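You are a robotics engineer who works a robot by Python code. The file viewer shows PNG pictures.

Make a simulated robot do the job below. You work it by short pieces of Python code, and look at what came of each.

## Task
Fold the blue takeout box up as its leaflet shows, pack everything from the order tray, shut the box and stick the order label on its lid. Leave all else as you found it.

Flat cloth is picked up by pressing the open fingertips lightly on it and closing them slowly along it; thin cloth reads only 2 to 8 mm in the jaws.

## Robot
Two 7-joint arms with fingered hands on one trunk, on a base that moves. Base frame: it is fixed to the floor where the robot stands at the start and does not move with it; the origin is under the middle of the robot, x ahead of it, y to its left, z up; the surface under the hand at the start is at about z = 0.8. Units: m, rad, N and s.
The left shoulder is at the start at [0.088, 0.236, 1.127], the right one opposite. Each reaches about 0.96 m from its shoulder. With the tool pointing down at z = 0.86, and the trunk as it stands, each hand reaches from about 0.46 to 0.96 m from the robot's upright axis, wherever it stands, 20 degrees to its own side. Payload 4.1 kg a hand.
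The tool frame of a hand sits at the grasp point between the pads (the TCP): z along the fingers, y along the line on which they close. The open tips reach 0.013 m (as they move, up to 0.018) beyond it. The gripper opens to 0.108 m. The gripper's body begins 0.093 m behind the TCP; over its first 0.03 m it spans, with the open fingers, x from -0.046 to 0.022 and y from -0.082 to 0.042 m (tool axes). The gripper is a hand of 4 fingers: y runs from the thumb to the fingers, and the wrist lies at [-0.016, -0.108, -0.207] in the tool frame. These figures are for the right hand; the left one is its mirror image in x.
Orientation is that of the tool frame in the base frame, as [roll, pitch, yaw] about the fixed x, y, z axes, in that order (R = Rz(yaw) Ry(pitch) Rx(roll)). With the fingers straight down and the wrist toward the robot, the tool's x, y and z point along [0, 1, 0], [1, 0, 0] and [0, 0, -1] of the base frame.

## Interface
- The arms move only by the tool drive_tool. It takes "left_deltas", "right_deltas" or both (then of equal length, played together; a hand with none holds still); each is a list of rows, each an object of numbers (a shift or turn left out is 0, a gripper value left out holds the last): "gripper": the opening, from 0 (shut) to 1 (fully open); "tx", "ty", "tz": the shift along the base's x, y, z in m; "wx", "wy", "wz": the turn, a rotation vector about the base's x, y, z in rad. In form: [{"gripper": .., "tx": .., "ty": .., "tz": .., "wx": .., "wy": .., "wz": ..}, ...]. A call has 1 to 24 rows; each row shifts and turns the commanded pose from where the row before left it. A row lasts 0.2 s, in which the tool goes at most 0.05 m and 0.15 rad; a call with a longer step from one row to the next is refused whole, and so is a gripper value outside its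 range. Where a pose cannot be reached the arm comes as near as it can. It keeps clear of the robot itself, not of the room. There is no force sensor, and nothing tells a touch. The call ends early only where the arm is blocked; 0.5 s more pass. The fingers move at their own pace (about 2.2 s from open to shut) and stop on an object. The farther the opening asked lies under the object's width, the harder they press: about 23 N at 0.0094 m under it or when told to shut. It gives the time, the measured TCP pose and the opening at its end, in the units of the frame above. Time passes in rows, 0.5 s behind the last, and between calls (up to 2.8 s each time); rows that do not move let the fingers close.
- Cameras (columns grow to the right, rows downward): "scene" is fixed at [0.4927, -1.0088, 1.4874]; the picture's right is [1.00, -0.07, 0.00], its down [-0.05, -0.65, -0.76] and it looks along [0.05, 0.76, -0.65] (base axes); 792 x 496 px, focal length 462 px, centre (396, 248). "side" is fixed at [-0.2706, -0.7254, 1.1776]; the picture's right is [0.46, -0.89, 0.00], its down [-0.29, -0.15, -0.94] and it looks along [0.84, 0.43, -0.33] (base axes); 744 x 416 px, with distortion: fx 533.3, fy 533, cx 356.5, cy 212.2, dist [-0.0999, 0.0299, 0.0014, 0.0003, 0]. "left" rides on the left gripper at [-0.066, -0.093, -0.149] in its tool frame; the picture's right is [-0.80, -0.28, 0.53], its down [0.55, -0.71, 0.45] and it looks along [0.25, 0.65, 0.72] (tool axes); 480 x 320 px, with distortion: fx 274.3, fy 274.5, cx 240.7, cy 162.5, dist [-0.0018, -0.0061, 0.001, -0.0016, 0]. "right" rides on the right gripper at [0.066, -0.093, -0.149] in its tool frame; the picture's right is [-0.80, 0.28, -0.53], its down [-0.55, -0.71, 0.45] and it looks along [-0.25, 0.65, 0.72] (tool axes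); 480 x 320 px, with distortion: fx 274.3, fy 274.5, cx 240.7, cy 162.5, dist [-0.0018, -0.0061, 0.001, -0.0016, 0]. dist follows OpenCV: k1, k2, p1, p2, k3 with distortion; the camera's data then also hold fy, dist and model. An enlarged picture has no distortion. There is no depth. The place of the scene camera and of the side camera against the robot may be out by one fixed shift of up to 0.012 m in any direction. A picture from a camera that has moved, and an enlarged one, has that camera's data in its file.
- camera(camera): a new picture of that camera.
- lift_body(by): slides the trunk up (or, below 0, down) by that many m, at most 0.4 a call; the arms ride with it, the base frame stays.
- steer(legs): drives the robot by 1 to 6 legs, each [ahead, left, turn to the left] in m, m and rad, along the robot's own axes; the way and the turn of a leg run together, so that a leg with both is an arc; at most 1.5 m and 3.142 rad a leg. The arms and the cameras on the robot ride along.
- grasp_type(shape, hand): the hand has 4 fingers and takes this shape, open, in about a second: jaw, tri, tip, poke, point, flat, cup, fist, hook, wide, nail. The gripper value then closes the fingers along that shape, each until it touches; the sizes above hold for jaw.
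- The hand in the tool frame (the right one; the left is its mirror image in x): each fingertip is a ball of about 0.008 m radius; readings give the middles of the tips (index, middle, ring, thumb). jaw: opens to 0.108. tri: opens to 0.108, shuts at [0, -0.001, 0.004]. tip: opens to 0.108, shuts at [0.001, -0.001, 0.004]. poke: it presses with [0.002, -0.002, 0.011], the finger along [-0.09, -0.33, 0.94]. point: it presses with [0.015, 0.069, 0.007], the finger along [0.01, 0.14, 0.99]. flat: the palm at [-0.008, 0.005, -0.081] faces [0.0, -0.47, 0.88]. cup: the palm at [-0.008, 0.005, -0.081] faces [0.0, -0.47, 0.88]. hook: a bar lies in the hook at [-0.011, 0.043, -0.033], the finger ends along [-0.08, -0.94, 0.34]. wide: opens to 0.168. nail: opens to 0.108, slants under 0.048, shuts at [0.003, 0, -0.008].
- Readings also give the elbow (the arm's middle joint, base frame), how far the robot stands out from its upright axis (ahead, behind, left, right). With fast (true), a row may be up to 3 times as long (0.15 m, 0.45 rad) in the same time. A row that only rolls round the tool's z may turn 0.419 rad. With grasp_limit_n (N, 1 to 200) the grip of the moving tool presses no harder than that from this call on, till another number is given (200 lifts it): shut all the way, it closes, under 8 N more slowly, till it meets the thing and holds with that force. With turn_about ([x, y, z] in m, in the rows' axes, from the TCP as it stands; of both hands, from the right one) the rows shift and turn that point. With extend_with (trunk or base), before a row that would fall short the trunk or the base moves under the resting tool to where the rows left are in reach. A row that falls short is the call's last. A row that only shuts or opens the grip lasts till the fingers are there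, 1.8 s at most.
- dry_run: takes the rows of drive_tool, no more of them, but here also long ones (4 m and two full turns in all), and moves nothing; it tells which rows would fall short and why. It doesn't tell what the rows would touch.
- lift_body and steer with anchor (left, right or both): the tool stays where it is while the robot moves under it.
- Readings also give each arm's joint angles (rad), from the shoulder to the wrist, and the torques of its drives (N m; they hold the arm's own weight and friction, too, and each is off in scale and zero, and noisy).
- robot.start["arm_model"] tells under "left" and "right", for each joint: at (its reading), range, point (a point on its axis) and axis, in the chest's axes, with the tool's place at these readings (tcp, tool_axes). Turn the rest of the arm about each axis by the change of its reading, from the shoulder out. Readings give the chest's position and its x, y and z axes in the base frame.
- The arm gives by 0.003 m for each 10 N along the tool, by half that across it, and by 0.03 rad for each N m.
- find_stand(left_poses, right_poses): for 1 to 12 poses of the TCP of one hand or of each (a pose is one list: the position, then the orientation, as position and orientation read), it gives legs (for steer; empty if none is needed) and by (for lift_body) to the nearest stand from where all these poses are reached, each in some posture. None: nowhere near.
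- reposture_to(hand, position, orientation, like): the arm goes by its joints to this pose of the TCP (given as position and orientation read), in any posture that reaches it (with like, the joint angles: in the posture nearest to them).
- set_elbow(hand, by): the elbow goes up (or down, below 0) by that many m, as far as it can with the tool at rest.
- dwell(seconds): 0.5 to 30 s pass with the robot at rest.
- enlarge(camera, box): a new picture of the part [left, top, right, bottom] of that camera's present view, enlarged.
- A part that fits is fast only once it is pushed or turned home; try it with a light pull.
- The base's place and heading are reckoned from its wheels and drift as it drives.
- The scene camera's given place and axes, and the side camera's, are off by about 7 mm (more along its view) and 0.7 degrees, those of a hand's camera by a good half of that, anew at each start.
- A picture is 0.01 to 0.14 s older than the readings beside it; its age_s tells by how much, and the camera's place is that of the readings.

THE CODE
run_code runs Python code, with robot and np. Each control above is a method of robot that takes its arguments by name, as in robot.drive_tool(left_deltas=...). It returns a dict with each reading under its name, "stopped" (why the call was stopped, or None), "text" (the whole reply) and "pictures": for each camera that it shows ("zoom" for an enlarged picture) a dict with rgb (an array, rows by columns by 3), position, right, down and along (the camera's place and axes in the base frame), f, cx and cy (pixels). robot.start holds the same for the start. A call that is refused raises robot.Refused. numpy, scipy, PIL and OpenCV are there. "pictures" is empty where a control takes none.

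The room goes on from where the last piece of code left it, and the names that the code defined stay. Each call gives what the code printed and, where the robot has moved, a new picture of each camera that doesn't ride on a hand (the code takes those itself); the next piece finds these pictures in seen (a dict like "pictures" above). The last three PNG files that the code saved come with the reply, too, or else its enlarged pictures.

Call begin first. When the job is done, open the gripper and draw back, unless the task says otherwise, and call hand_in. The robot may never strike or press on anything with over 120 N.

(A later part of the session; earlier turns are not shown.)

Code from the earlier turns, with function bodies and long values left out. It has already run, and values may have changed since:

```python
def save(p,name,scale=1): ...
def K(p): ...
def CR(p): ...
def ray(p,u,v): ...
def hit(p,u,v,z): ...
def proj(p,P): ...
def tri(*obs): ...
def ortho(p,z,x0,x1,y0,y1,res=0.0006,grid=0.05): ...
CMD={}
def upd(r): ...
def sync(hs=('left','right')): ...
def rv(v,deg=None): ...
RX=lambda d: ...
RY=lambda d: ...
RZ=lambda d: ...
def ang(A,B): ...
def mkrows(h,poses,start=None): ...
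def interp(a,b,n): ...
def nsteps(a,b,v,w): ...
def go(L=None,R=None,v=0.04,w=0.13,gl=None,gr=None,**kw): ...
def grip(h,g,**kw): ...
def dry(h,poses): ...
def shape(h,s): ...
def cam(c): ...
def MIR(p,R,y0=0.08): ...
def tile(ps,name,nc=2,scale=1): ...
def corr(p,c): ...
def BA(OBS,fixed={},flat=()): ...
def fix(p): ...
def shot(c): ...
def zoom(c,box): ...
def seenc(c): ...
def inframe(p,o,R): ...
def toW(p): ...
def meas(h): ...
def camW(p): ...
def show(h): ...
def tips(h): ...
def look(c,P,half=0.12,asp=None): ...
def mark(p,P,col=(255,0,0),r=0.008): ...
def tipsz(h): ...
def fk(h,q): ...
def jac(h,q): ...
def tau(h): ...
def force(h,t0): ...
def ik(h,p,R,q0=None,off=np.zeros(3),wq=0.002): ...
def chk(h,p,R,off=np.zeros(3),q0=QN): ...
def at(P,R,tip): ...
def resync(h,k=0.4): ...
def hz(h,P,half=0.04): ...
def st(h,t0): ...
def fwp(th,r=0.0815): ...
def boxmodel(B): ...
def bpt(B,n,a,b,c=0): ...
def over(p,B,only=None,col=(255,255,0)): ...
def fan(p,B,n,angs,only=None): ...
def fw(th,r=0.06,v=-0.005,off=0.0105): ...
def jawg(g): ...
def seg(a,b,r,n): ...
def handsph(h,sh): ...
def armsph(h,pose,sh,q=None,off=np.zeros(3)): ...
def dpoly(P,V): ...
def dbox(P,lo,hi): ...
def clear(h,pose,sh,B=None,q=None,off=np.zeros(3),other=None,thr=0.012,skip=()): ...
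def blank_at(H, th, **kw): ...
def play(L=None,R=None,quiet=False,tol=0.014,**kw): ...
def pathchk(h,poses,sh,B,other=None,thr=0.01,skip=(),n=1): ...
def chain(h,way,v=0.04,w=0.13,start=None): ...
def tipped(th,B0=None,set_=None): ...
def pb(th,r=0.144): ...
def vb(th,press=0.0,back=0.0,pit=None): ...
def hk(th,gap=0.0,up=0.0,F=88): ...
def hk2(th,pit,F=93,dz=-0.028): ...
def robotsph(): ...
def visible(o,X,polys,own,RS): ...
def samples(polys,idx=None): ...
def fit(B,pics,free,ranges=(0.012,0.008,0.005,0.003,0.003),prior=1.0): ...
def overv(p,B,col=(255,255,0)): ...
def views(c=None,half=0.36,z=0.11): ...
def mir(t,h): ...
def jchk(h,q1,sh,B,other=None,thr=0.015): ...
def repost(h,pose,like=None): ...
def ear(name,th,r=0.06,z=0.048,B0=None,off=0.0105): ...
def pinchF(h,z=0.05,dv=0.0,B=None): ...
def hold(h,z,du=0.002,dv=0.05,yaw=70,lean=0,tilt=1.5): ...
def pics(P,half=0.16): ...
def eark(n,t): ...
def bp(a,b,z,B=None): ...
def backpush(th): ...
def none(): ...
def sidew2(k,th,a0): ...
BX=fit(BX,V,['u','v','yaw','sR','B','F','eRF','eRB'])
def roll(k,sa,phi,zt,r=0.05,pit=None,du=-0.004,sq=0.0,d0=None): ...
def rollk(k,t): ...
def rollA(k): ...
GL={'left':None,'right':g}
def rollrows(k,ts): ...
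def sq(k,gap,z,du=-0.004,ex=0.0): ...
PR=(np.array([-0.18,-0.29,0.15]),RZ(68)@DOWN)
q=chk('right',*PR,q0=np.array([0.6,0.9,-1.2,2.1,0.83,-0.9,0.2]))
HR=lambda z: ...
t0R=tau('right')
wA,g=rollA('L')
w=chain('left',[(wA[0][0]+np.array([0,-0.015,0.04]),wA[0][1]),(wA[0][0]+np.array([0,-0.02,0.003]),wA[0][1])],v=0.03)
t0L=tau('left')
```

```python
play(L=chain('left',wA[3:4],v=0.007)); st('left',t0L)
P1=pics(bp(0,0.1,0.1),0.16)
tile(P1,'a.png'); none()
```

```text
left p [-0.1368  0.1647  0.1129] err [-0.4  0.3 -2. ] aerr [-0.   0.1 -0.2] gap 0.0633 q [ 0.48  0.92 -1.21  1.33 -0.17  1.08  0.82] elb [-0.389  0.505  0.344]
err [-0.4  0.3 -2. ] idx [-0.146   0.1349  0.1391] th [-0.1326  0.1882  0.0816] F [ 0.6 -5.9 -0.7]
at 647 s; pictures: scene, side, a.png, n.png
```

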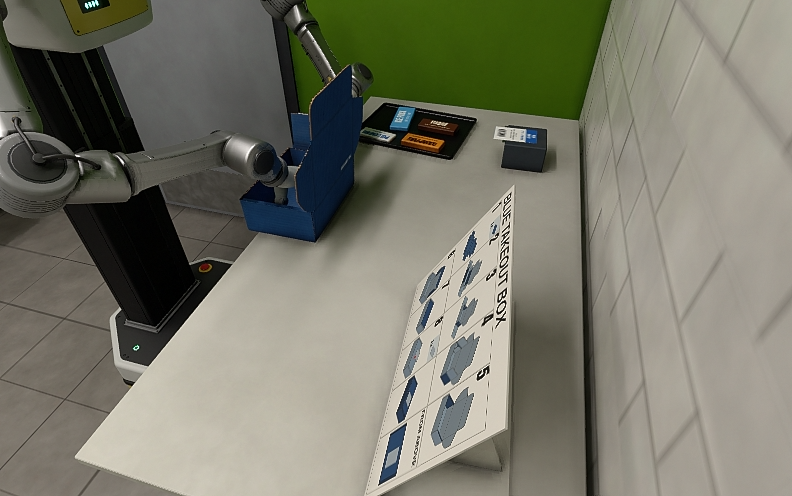

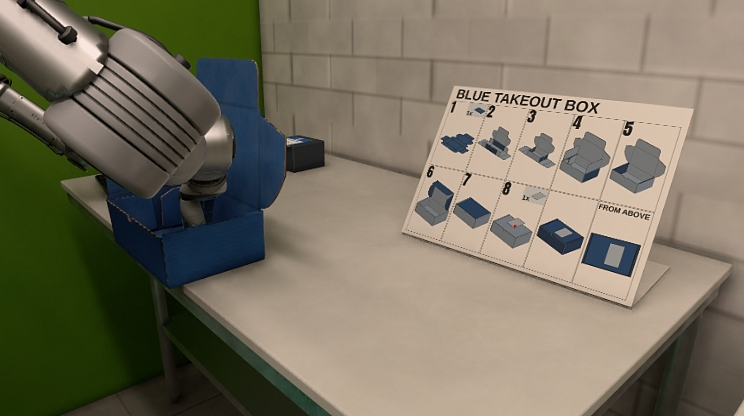

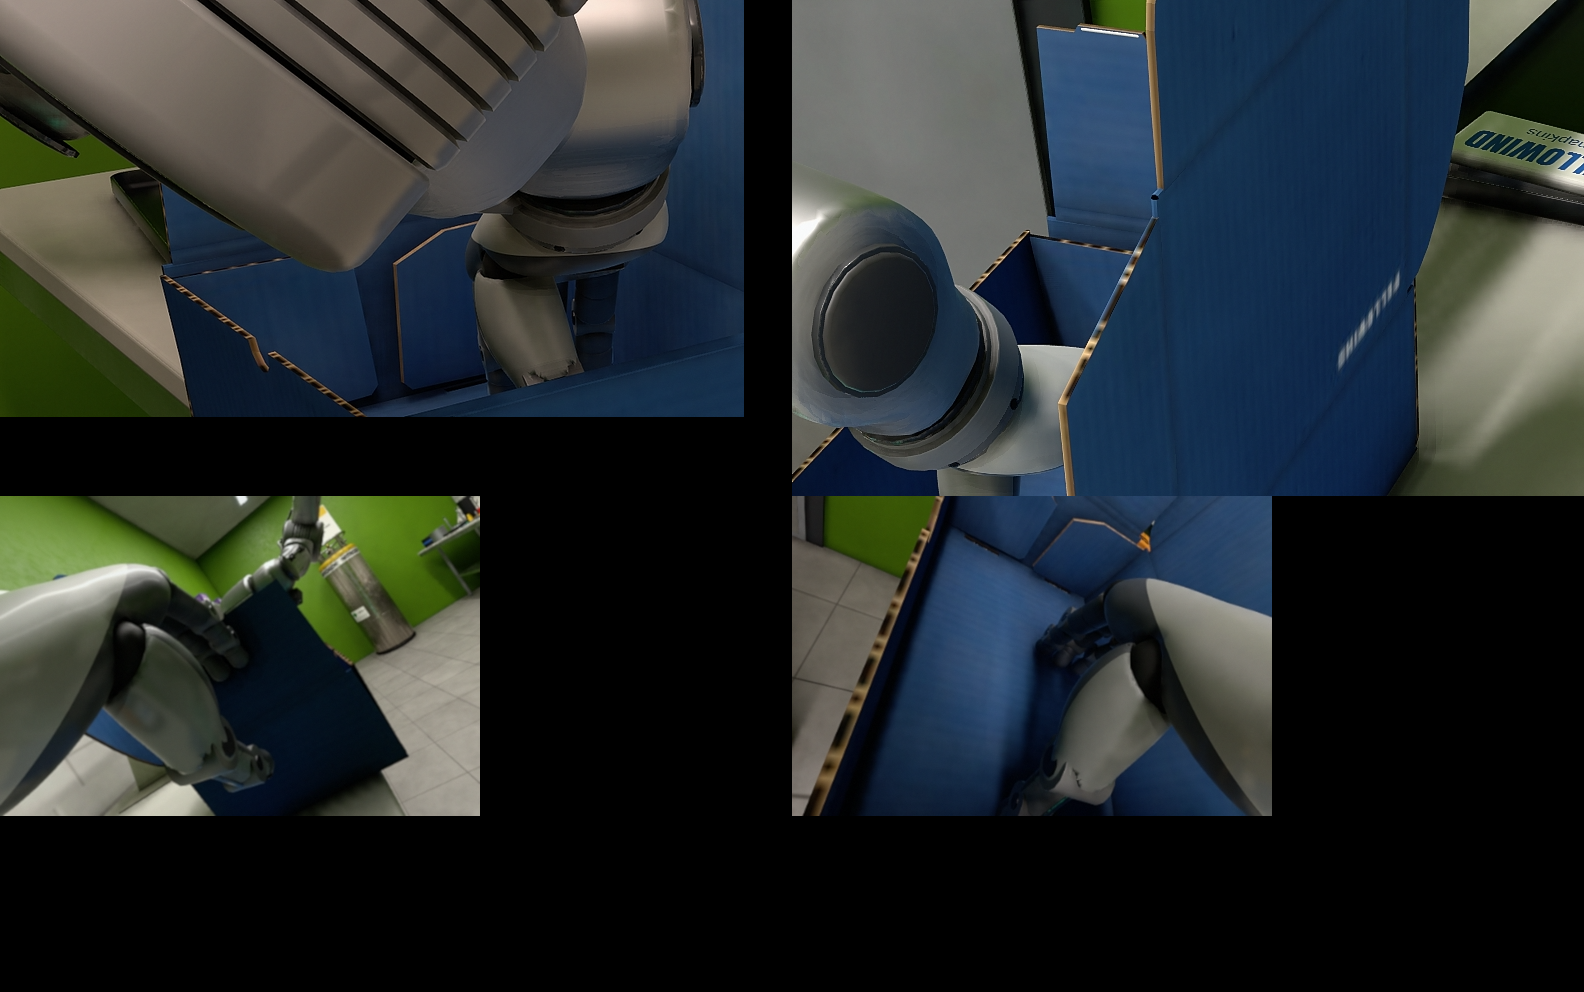

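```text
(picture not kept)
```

```python
play(L=chain('left',wA[4:],v=0.007)); st('left',t0L)
P1=pics(bp(0,0.1,0.1),0.16)
tile(P1,'a.png'); none()
```

```text
left p [-0.1361  0.1003  0.1011] err [-0.1  2.2  2.2] aerr [-0.3  0.1 -0.2] gap 0.0631 q [ 0.5   0.82 -1.23  1.34 -0.2   0.97  0.82] elb [-0.376  0.474  0.32 ]
err [-0.1  2.2  2.2] idx [-0.1453  0.0716  0.1285] th [-0.1319  0.1236  0.0697] F [  0.7 -10.9  -3.5]
at 652 s; pictures: scene, side, a.png, n.png
```

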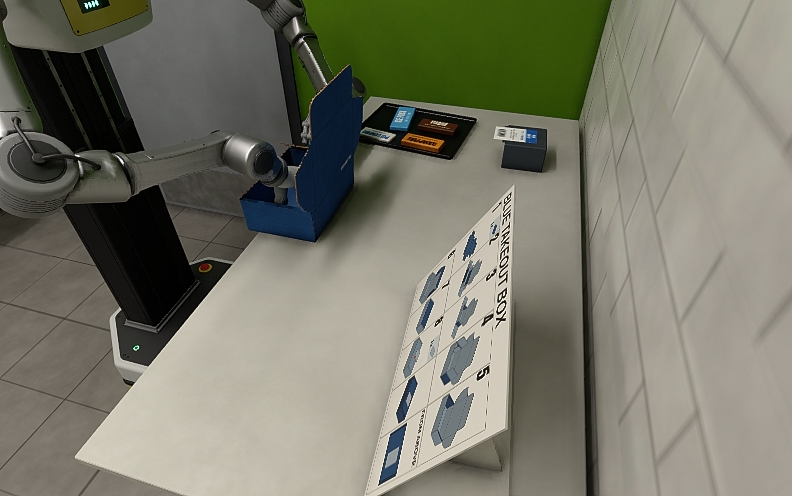

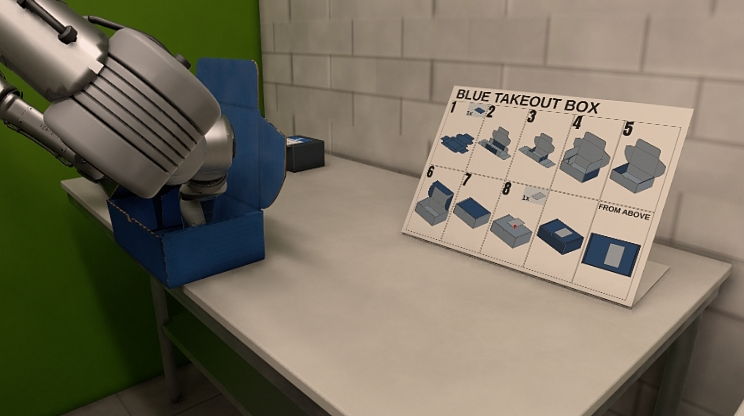

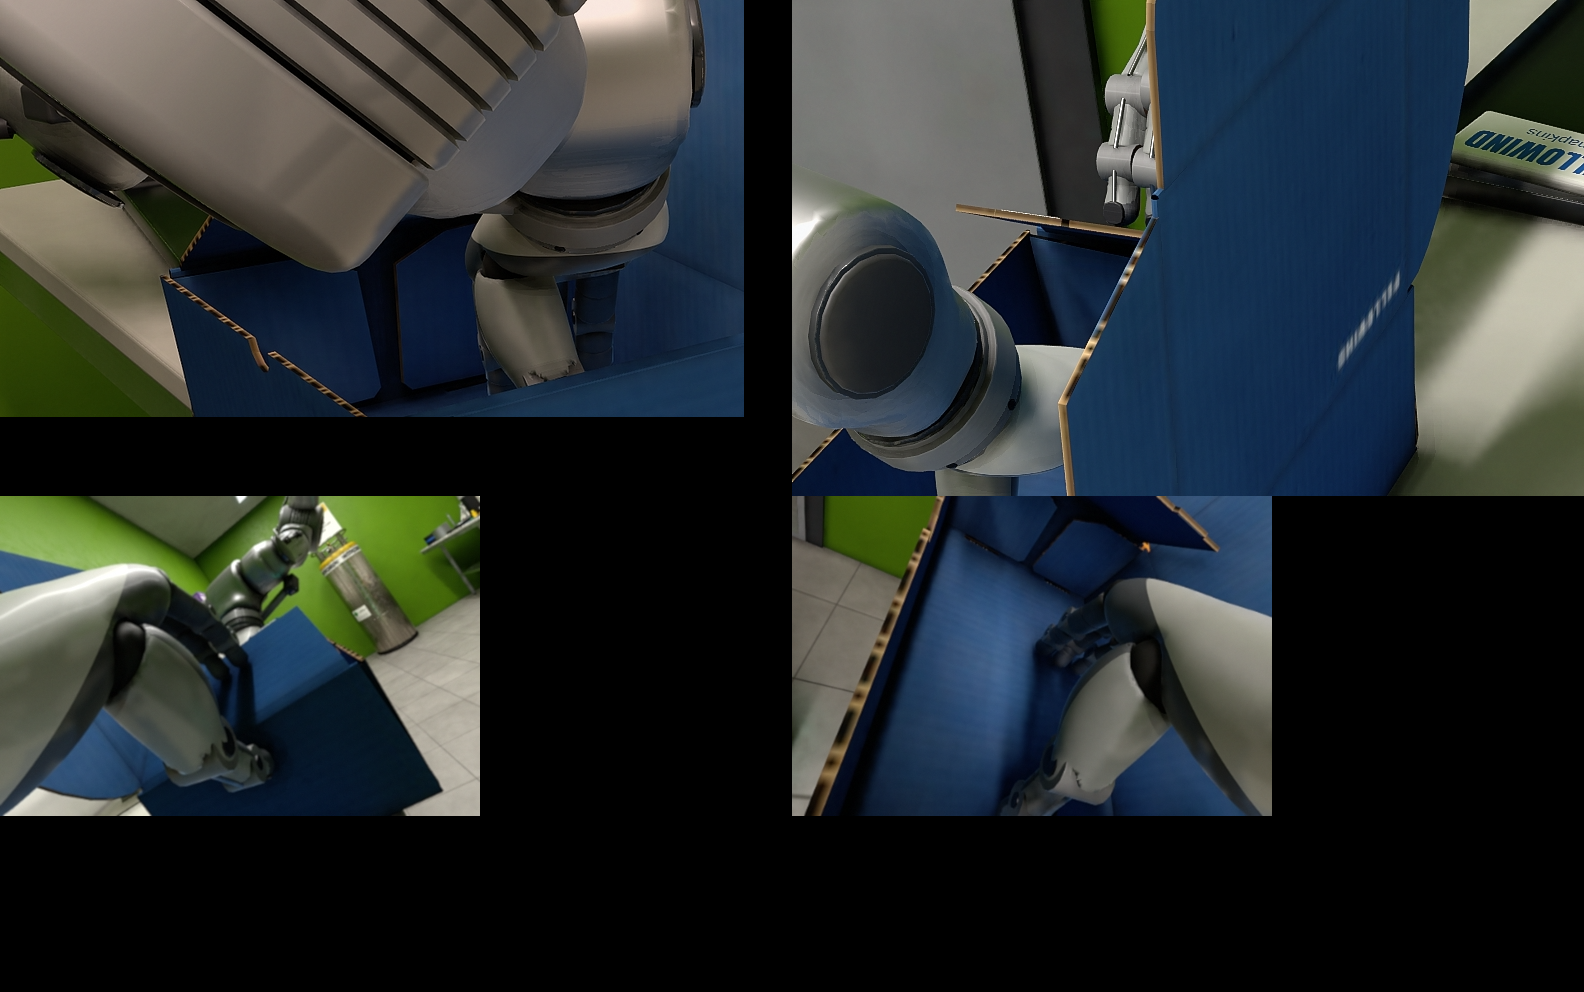

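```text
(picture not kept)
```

```python
play(L=rollrows('L',np.linspace(2,4.5,13)[1:])); st('left',t0L); st('right',t0R)
P1=pics(bp(0,0.1,0.08),0.16)
tile(P1,'a.png'); none()
```

```text
left p [-0.1341  0.0905  0.0774] err [ 1.8  1.7 -0.5] aerr [-0.   0.2  0.2] gap 0.0557 q [ 0.76  0.92 -1.51  1.55 -0.48  0.52  1.19] elb [-0.318  0.487  0.392]
err [ 1.8  1.7 -0.5] idx [-0.1419  0.0568  0.0862] th [-0.1314  0.1223  0.0616] F [  3.3 -13.1  -6.6]
err [-0.8  2.1 10.1] idx [-0.1048  0.0088  0.0138] th [-0.1275 -0.1113  0.0124] F [  1.3   4.4 -25. ]
at 657 s; pictures: scene, side, a.png, n.png
```

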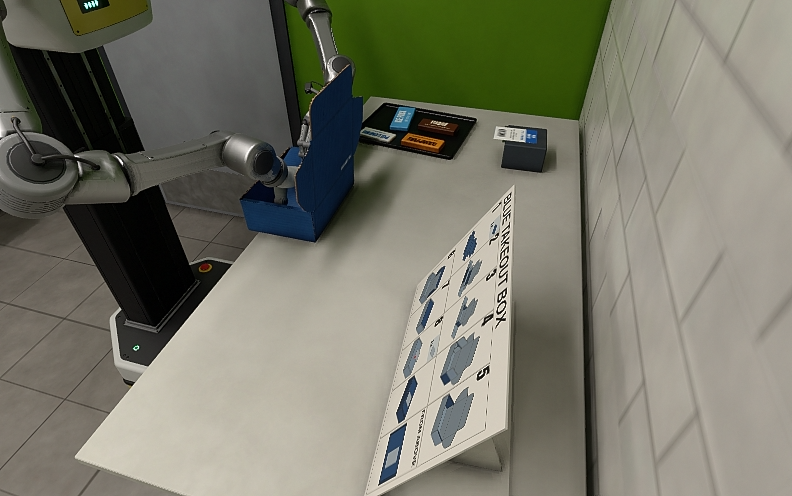

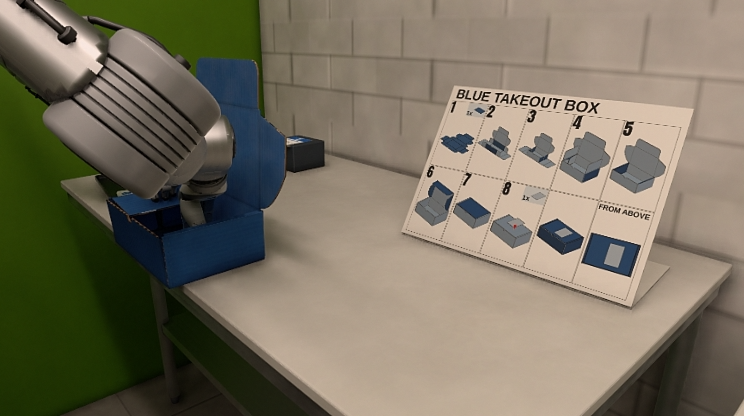

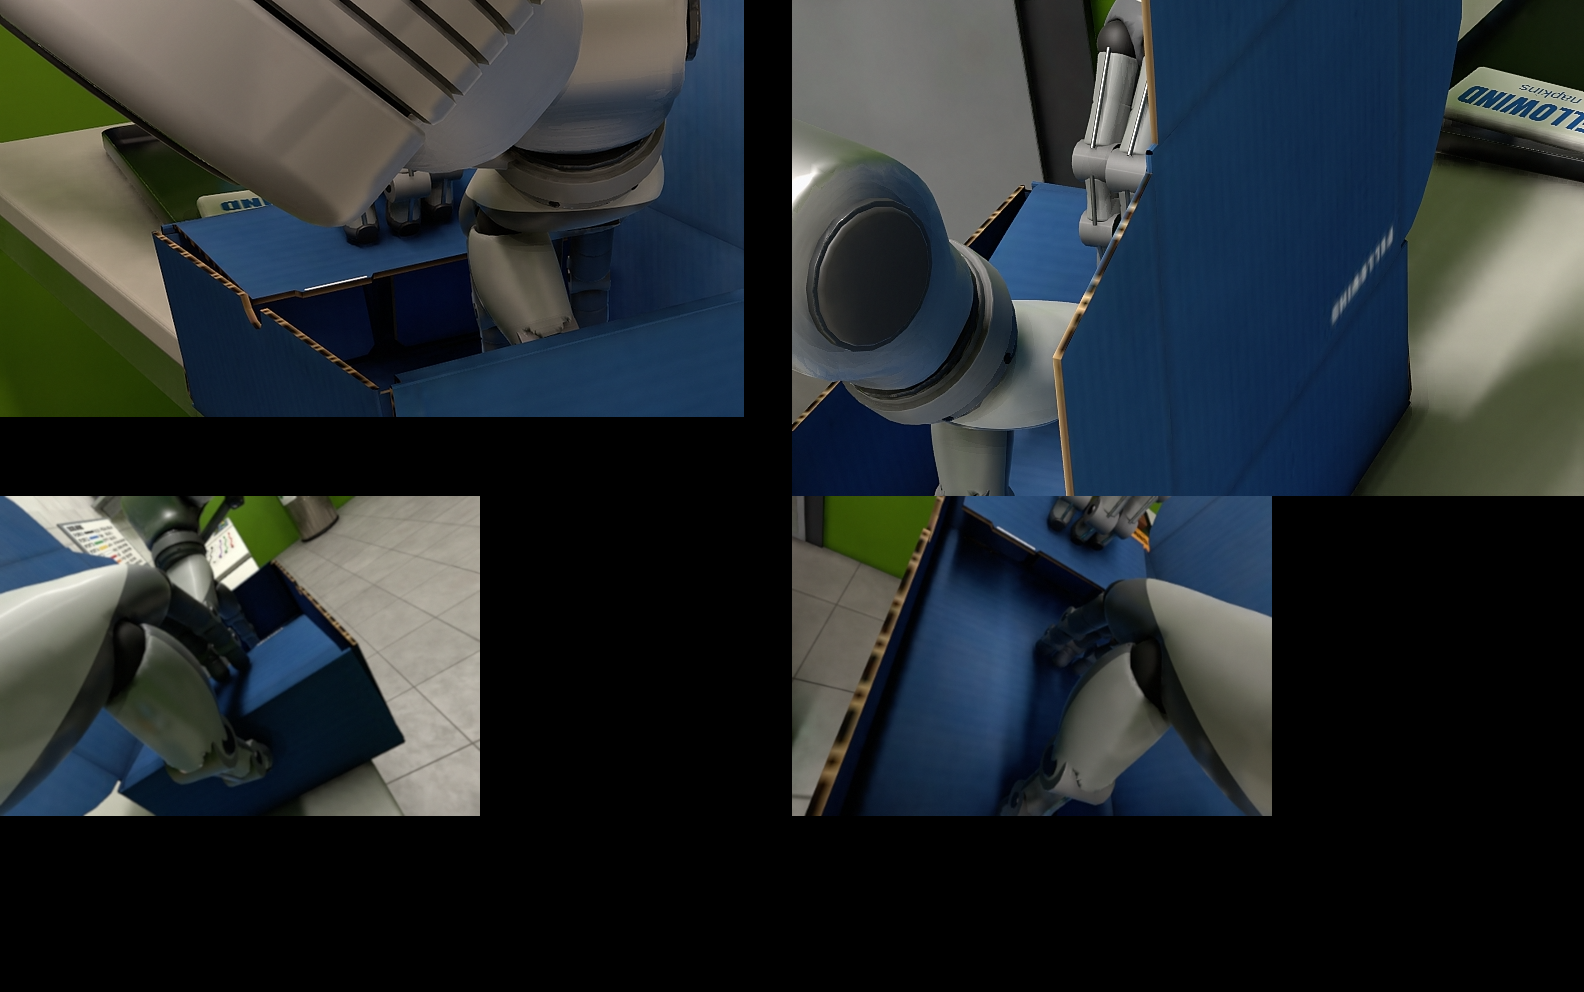

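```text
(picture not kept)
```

```python
play(L=rollrows('L',np.linspace(4.5,6.2,11)[1:])); st('left',t0L)
play(L=rollrows('L',np.linspace(6.2,7.2,8)[1:])); st('left',t0L); st('right',t0R)
P1=pics(bp(0,0.1,0.05),0.16)
tile(P1,'a.png'); none()
```

```text
left p [-0.1363  0.0938  0.0571] err [-0.4  0.1 -0.7] aerr [ 0.  -0.2  0.1] gap 0.0412 q [ 1.15  0.85 -1.96  1.6  -0.67  0.26  1.61] elb [-0.233  0.44   0.479]
err [-0.4  0.1 -0.7] idx [-0.1448  0.0666  0.0537] th [-0.1343  0.1208  0.0538] F [  3.8 -12.2  -8.5]
left p [-0.136   0.1009  0.0488] err [ 0.  -0.3  0.7] aerr [-0.1 -0.1  0.1] gap 0.0295 q [ 1.28  0.78 -2.14  1.6  -0.69  0.2   1.74] elb [-0.207  0.408  0.506]
err [ 0.  -0.3  0.7] idx [-0.1447  0.0824  0.044 ] th [-0.1348  0.12    0.0479] F [  3.5 -12.9  -6.8]
err [-0.6  2.3 10.2] idx [-0.1046  0.0089  0.0141] th [-0.1274 -0.1111  0.0123] F [  0.4   2.9 -23.5]
at 664 s; pictures: scene, side, a.png, n.png
```

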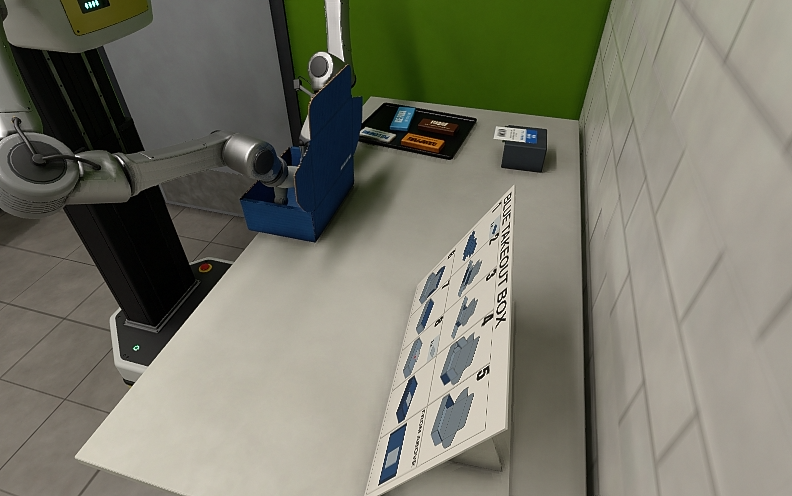

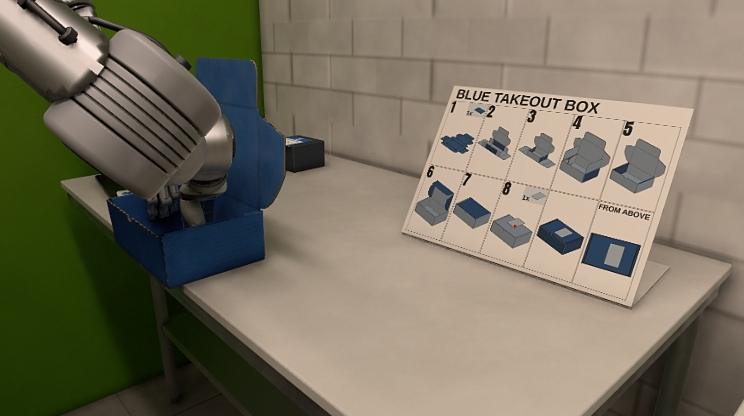

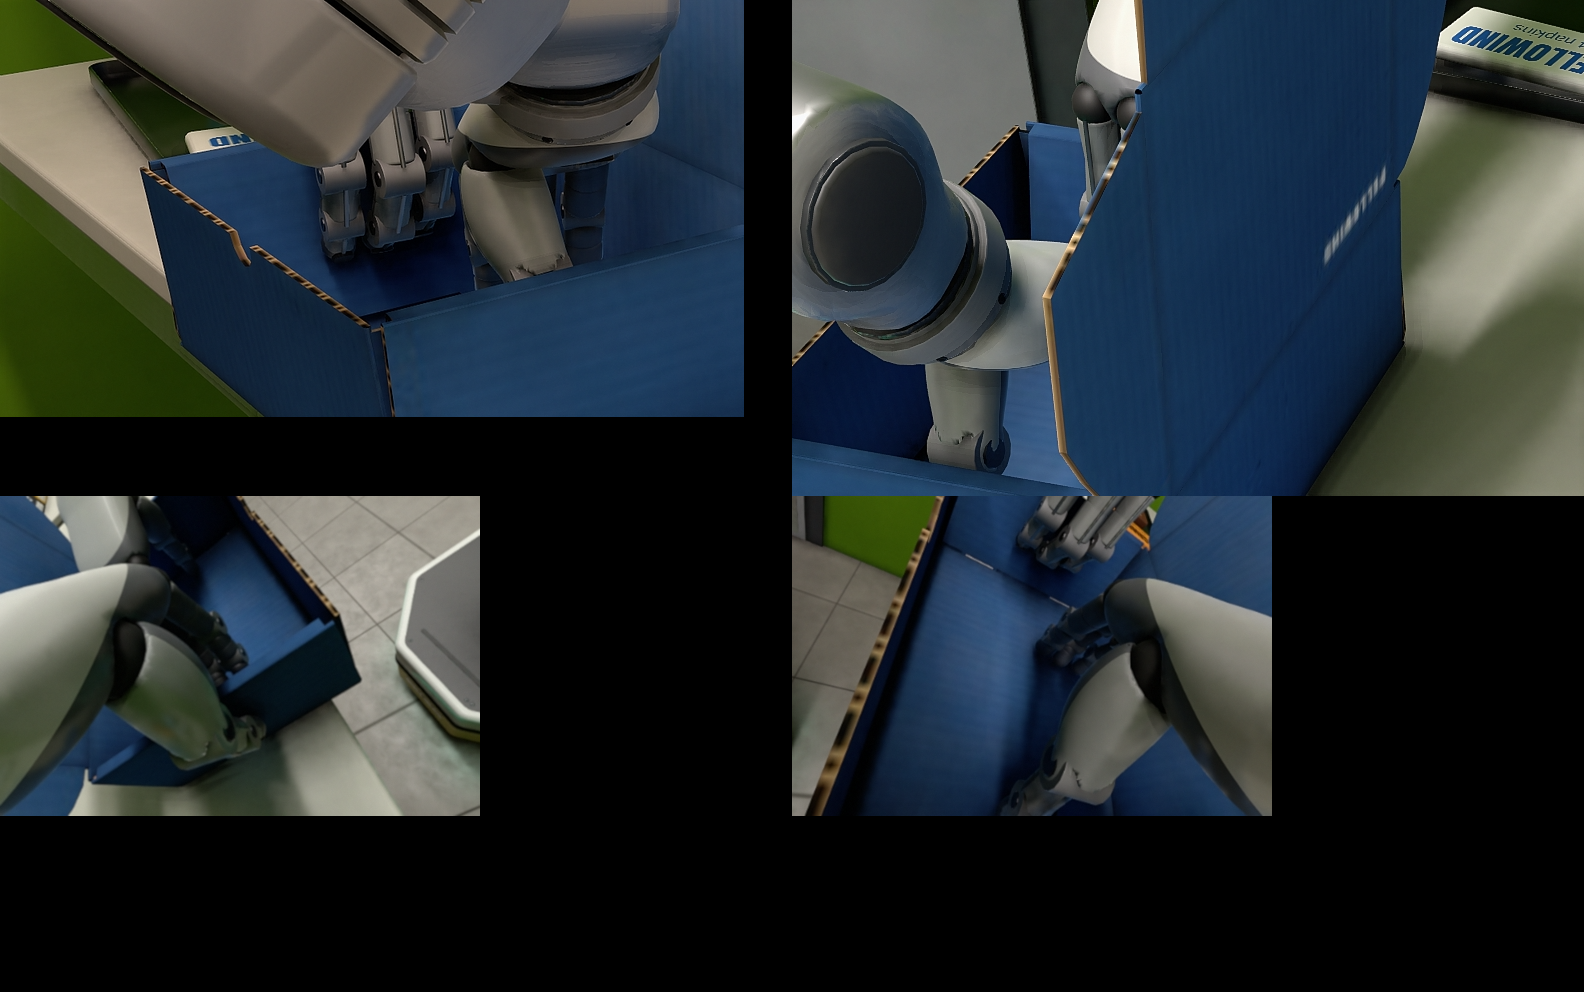

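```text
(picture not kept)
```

```python
k='L'
play(L=chain('left',[sq(k,0.034,0.046)],v=0.004,w=0.05)[:-1]+[sq(k,0.034,0.046)+(0.32,)])
play(L=chain('left',[sq(k,0.034,0.022)],v=0.006)); st('left',t0L)
rows=[sq(k,a,0.022+b)+(c,) for a,b,c in [(0.03,0,0.25),(0.026,0,0.18),(0.022,0.001,0.1),(0.018,0.002,0),(0.014,0.002,0)]]+[sq(k,0.012,0.024)]*4
play(L=rows,grasp_limit_n=200); st('left',t0L); st('right',t0R)
P1=pics(bp(0,0.1,0.05),0.16); P1[2]=hz('right',bp(-0.03,0.12,0.004),0.05)
tile(P1,'a.png'); none()
```

```text
left p [-0.1359  0.098   0.0483] err [ 0.1  1.9 -0.7] aerr [ 0.2 -0.2 -0.1] gap 0.0267 q [ 1.16  0.83 -2.    1.59 -0.67  0.25  1.63] elb [-0.231  0.432  0.478]
left p [-0.1361  0.0954  0.0245] err [-0.1 -0.7 -0.5] aerr [ 0.2 -0.2 -0.1] gap 0.0338 q [ 1.11  0.8  -1.97  1.52 -0.66  0.26  1.58] elb [-0.232  0.429  0.454]
err [-0.1 -0.7 -0.5] idx [-0.1439  0.0719  0.02  ] th [-0.134   0.1211  0.0217] F [  4.7 -13.   -9.4]
left p [-0.1365  0.1098  0.0235] err [-0.4  2.7 -3.5] aerr [ 0.2 -0.2 -0.1] gap 0.013 q [ 1.09  0.83 -1.96  1.53 -0.66  0.27  1.56] elb [-0.241  0.437  0.455]
err [-0.4  2.7 -3.5] idx [-0.1458  0.0977  0.0203] th [-0.1375  0.12    0.0219] F [  2.2 -13.2   2.5]
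err [-1.   3.7  9.3] idx [-0.1053  0.0104  0.0134] th [-0.1273 -0.1103  0.0118] F [  2.3   3.5 -25.3]
at 672 s; pictures: scene, side, a.png, n.png
```

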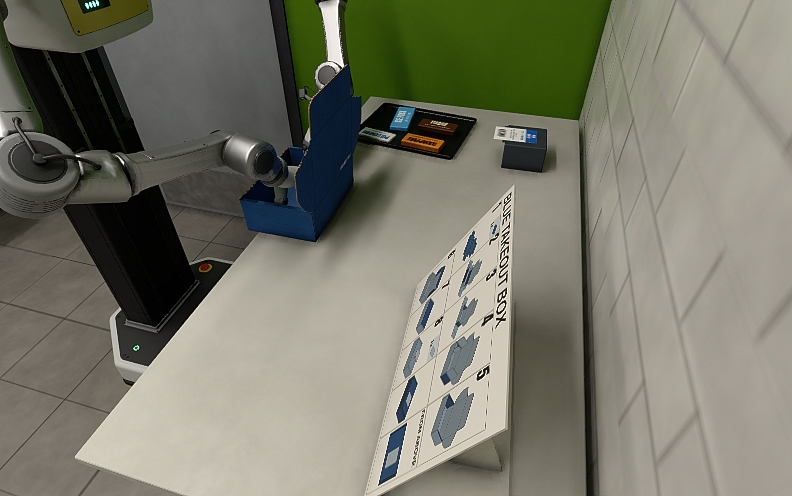

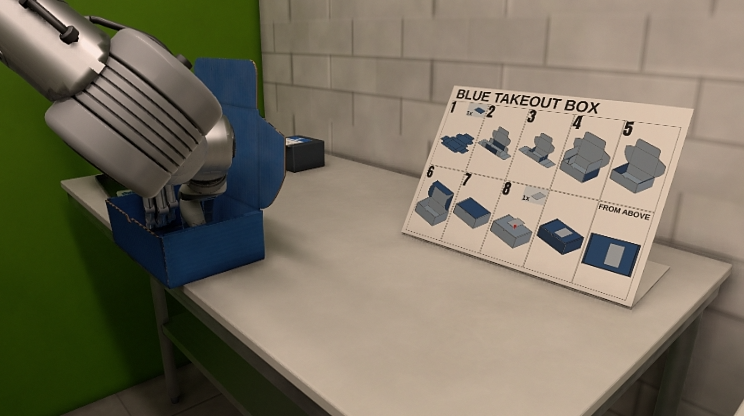

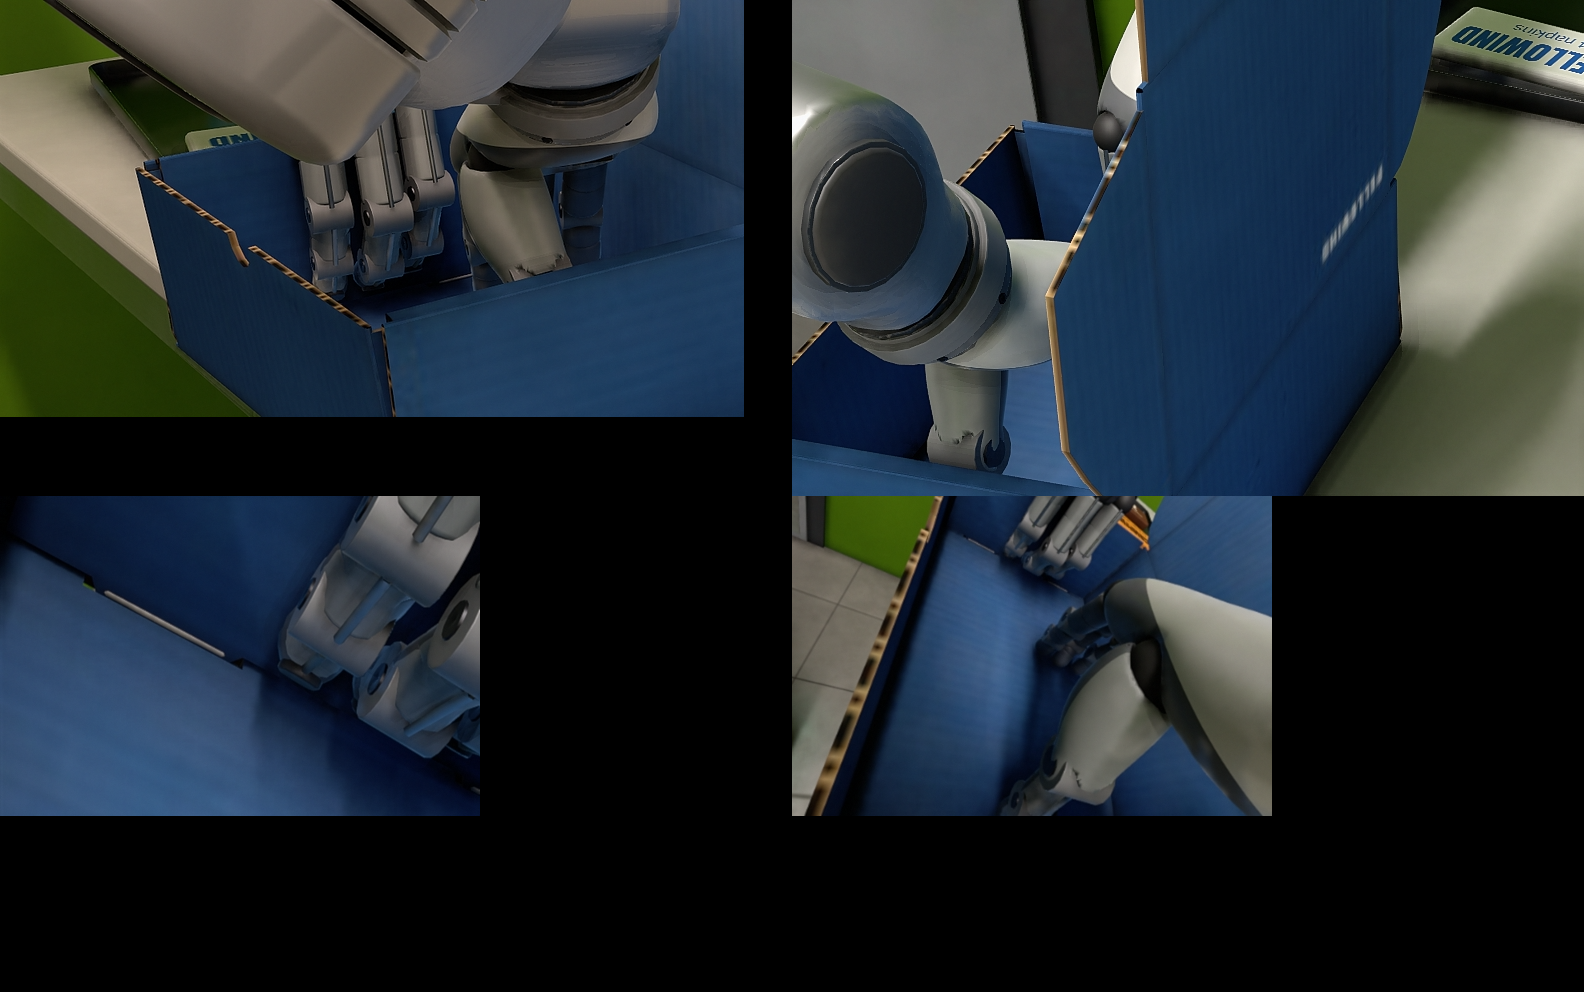

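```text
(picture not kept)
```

```python
play(L=[sq(k,0.012,0.024)]*5); st('left',t0L); tipsz('left')
a=hz('right',bp(-0.035,0.12,0.004),0.03); b=hz('right',bp(0.04,0.12,0.004),0.04); c=look('side',bp(0,0.12,0.04),0.1); d=hz('left',bp(-0.06,0.125,0.06),0.06)
tile([a,b,c,d],'a.png',scale=1.3); none()
```

```text
left p [-0.1356  0.1101  0.024 ] err [ 0.4  3.  -3. ] aerr [ 0.2 -0.2 -0.1] gap 0.0081 q [ 1.09  0.83 -1.96  1.53 -0.66  0.27  1.56] elb [-0.239  0.436  0.456]
err [ 0.4  3.  -3. ] idx [-0.1441  0.1004  0.0198] th [-0.1367  0.1203  0.0224] F [  1.7 -13.4   1.4]
jaw 0.0081 [[-0.0086, 0.0097, 0.0041], [0.0095, 0.01, 0.0032], [0.0273, 0.0117, -0.0014], [-0.001, -0.0102, 0.0016]]
at 676 s; pictures: scene, side, a.png, n.png
```

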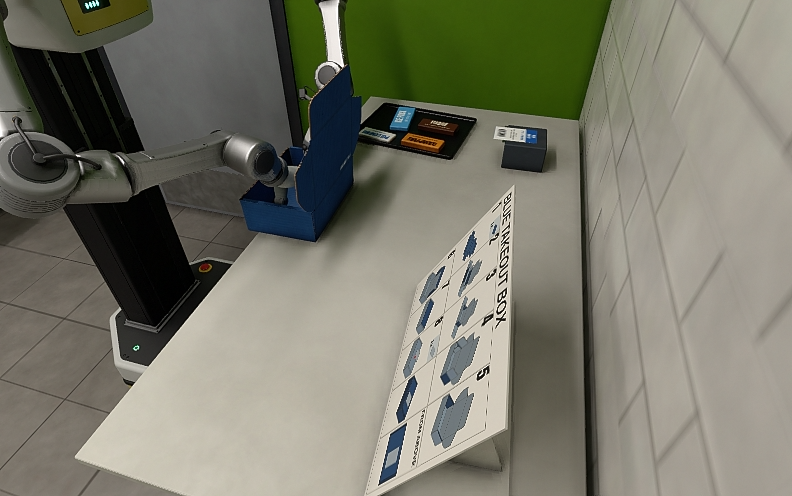

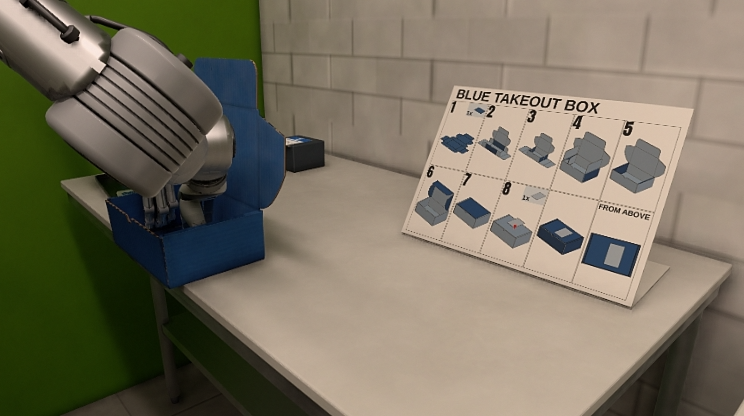

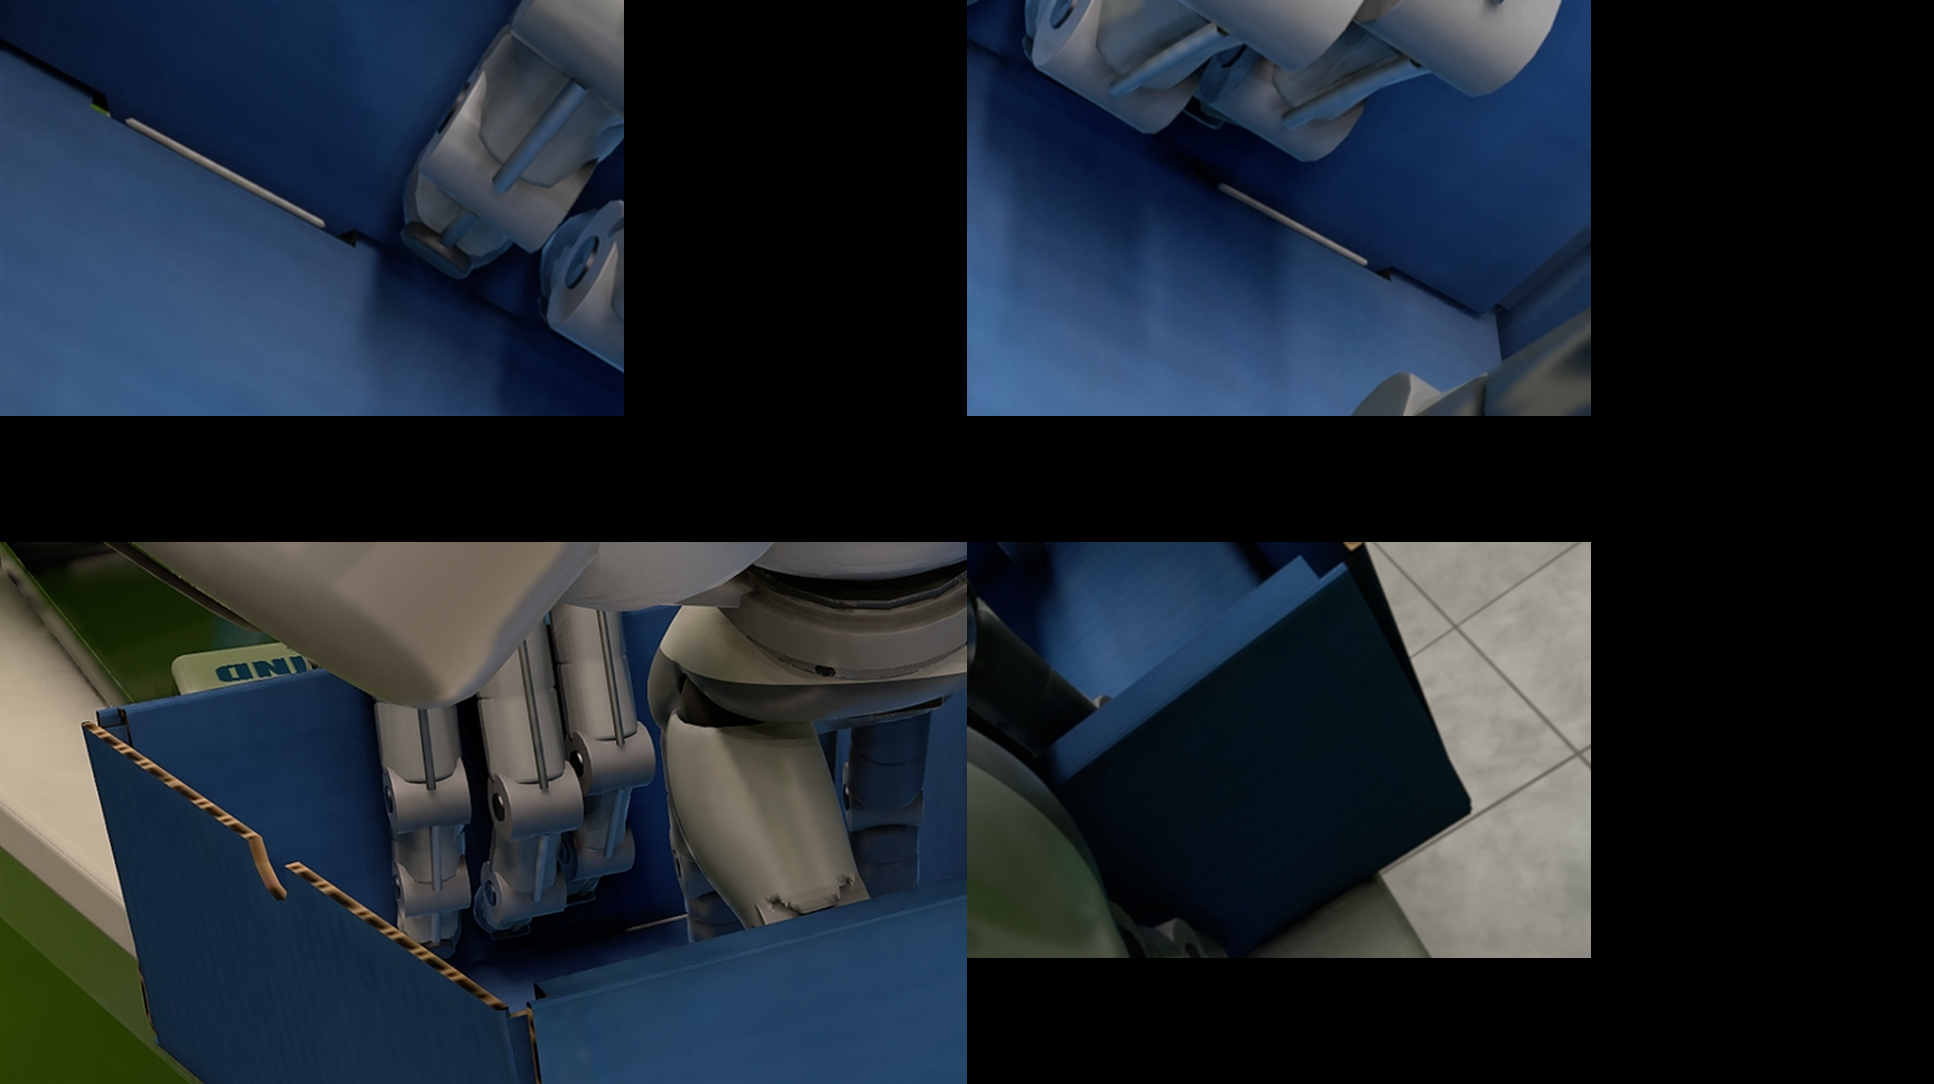

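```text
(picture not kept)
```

```python
ps=sq('L',0.034,0.024,ex=0.004)
play(L=[CMD['left']+(0.22,), ps+(0.30,)],grasp_limit_n=20)
go(L=sq('L',0.034,0.13,ex=0.004),v=0.02)
a=hz('right',bp(-0.035,0.12,0.004),0.03); b=hz('right',bp(0.04,0.12,0.004),0.04); c=look('side',bp(0,0.12,0.04),0.1); d=shot('left')
tile([a,b,c,d],'a.png',scale=1.3); none()
```

```text
left p [-0.1376  0.1     0.0267] err [-1.6 -0.1 -0.3] aerr [ 0.2 -0.3 -0.1] gap 0.0324 q [ 1.11  0.81 -1.97  1.54 -0.66  0.26  1.58] elb [-0.235  0.433  0.452]
left p [-0.1359  0.0997  0.1349] err [ 0.1 -0.4  1.9] aerr [0.  0.1 0.1] gap 0.0324 q [ 1.36  0.93 -2.07  1.77 -0.66  0.26  1.73] elb [-0.224  0.445  0.553]
at 683 s; pictures: scene, side, a.png, n.png
```

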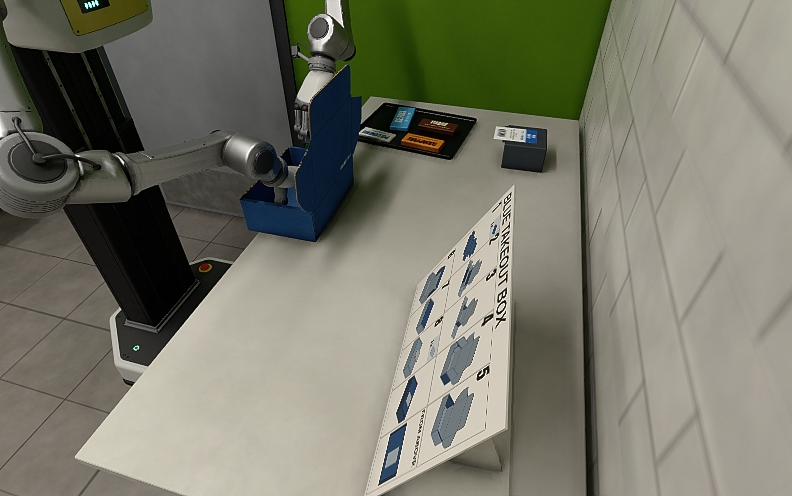

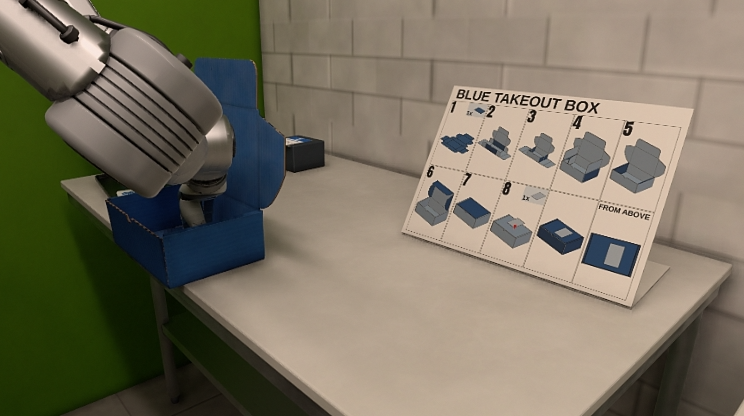

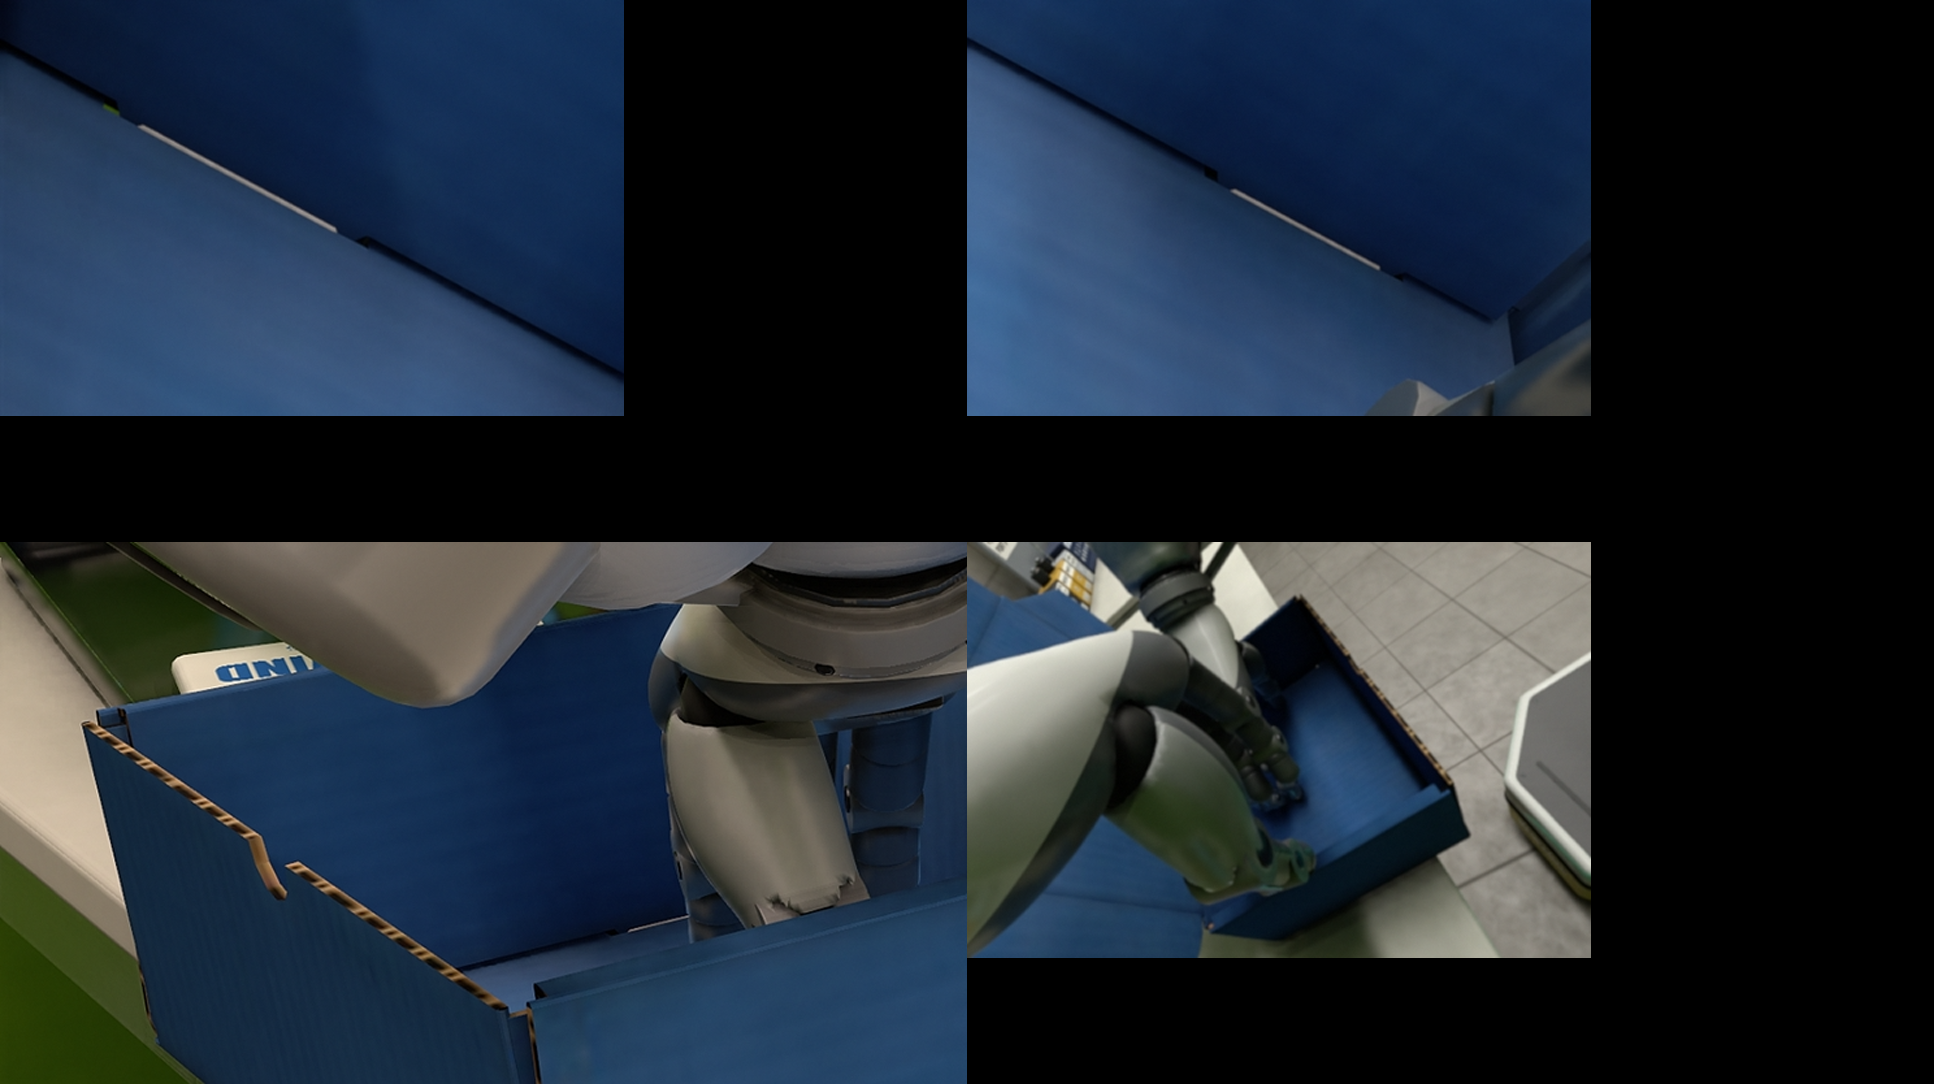

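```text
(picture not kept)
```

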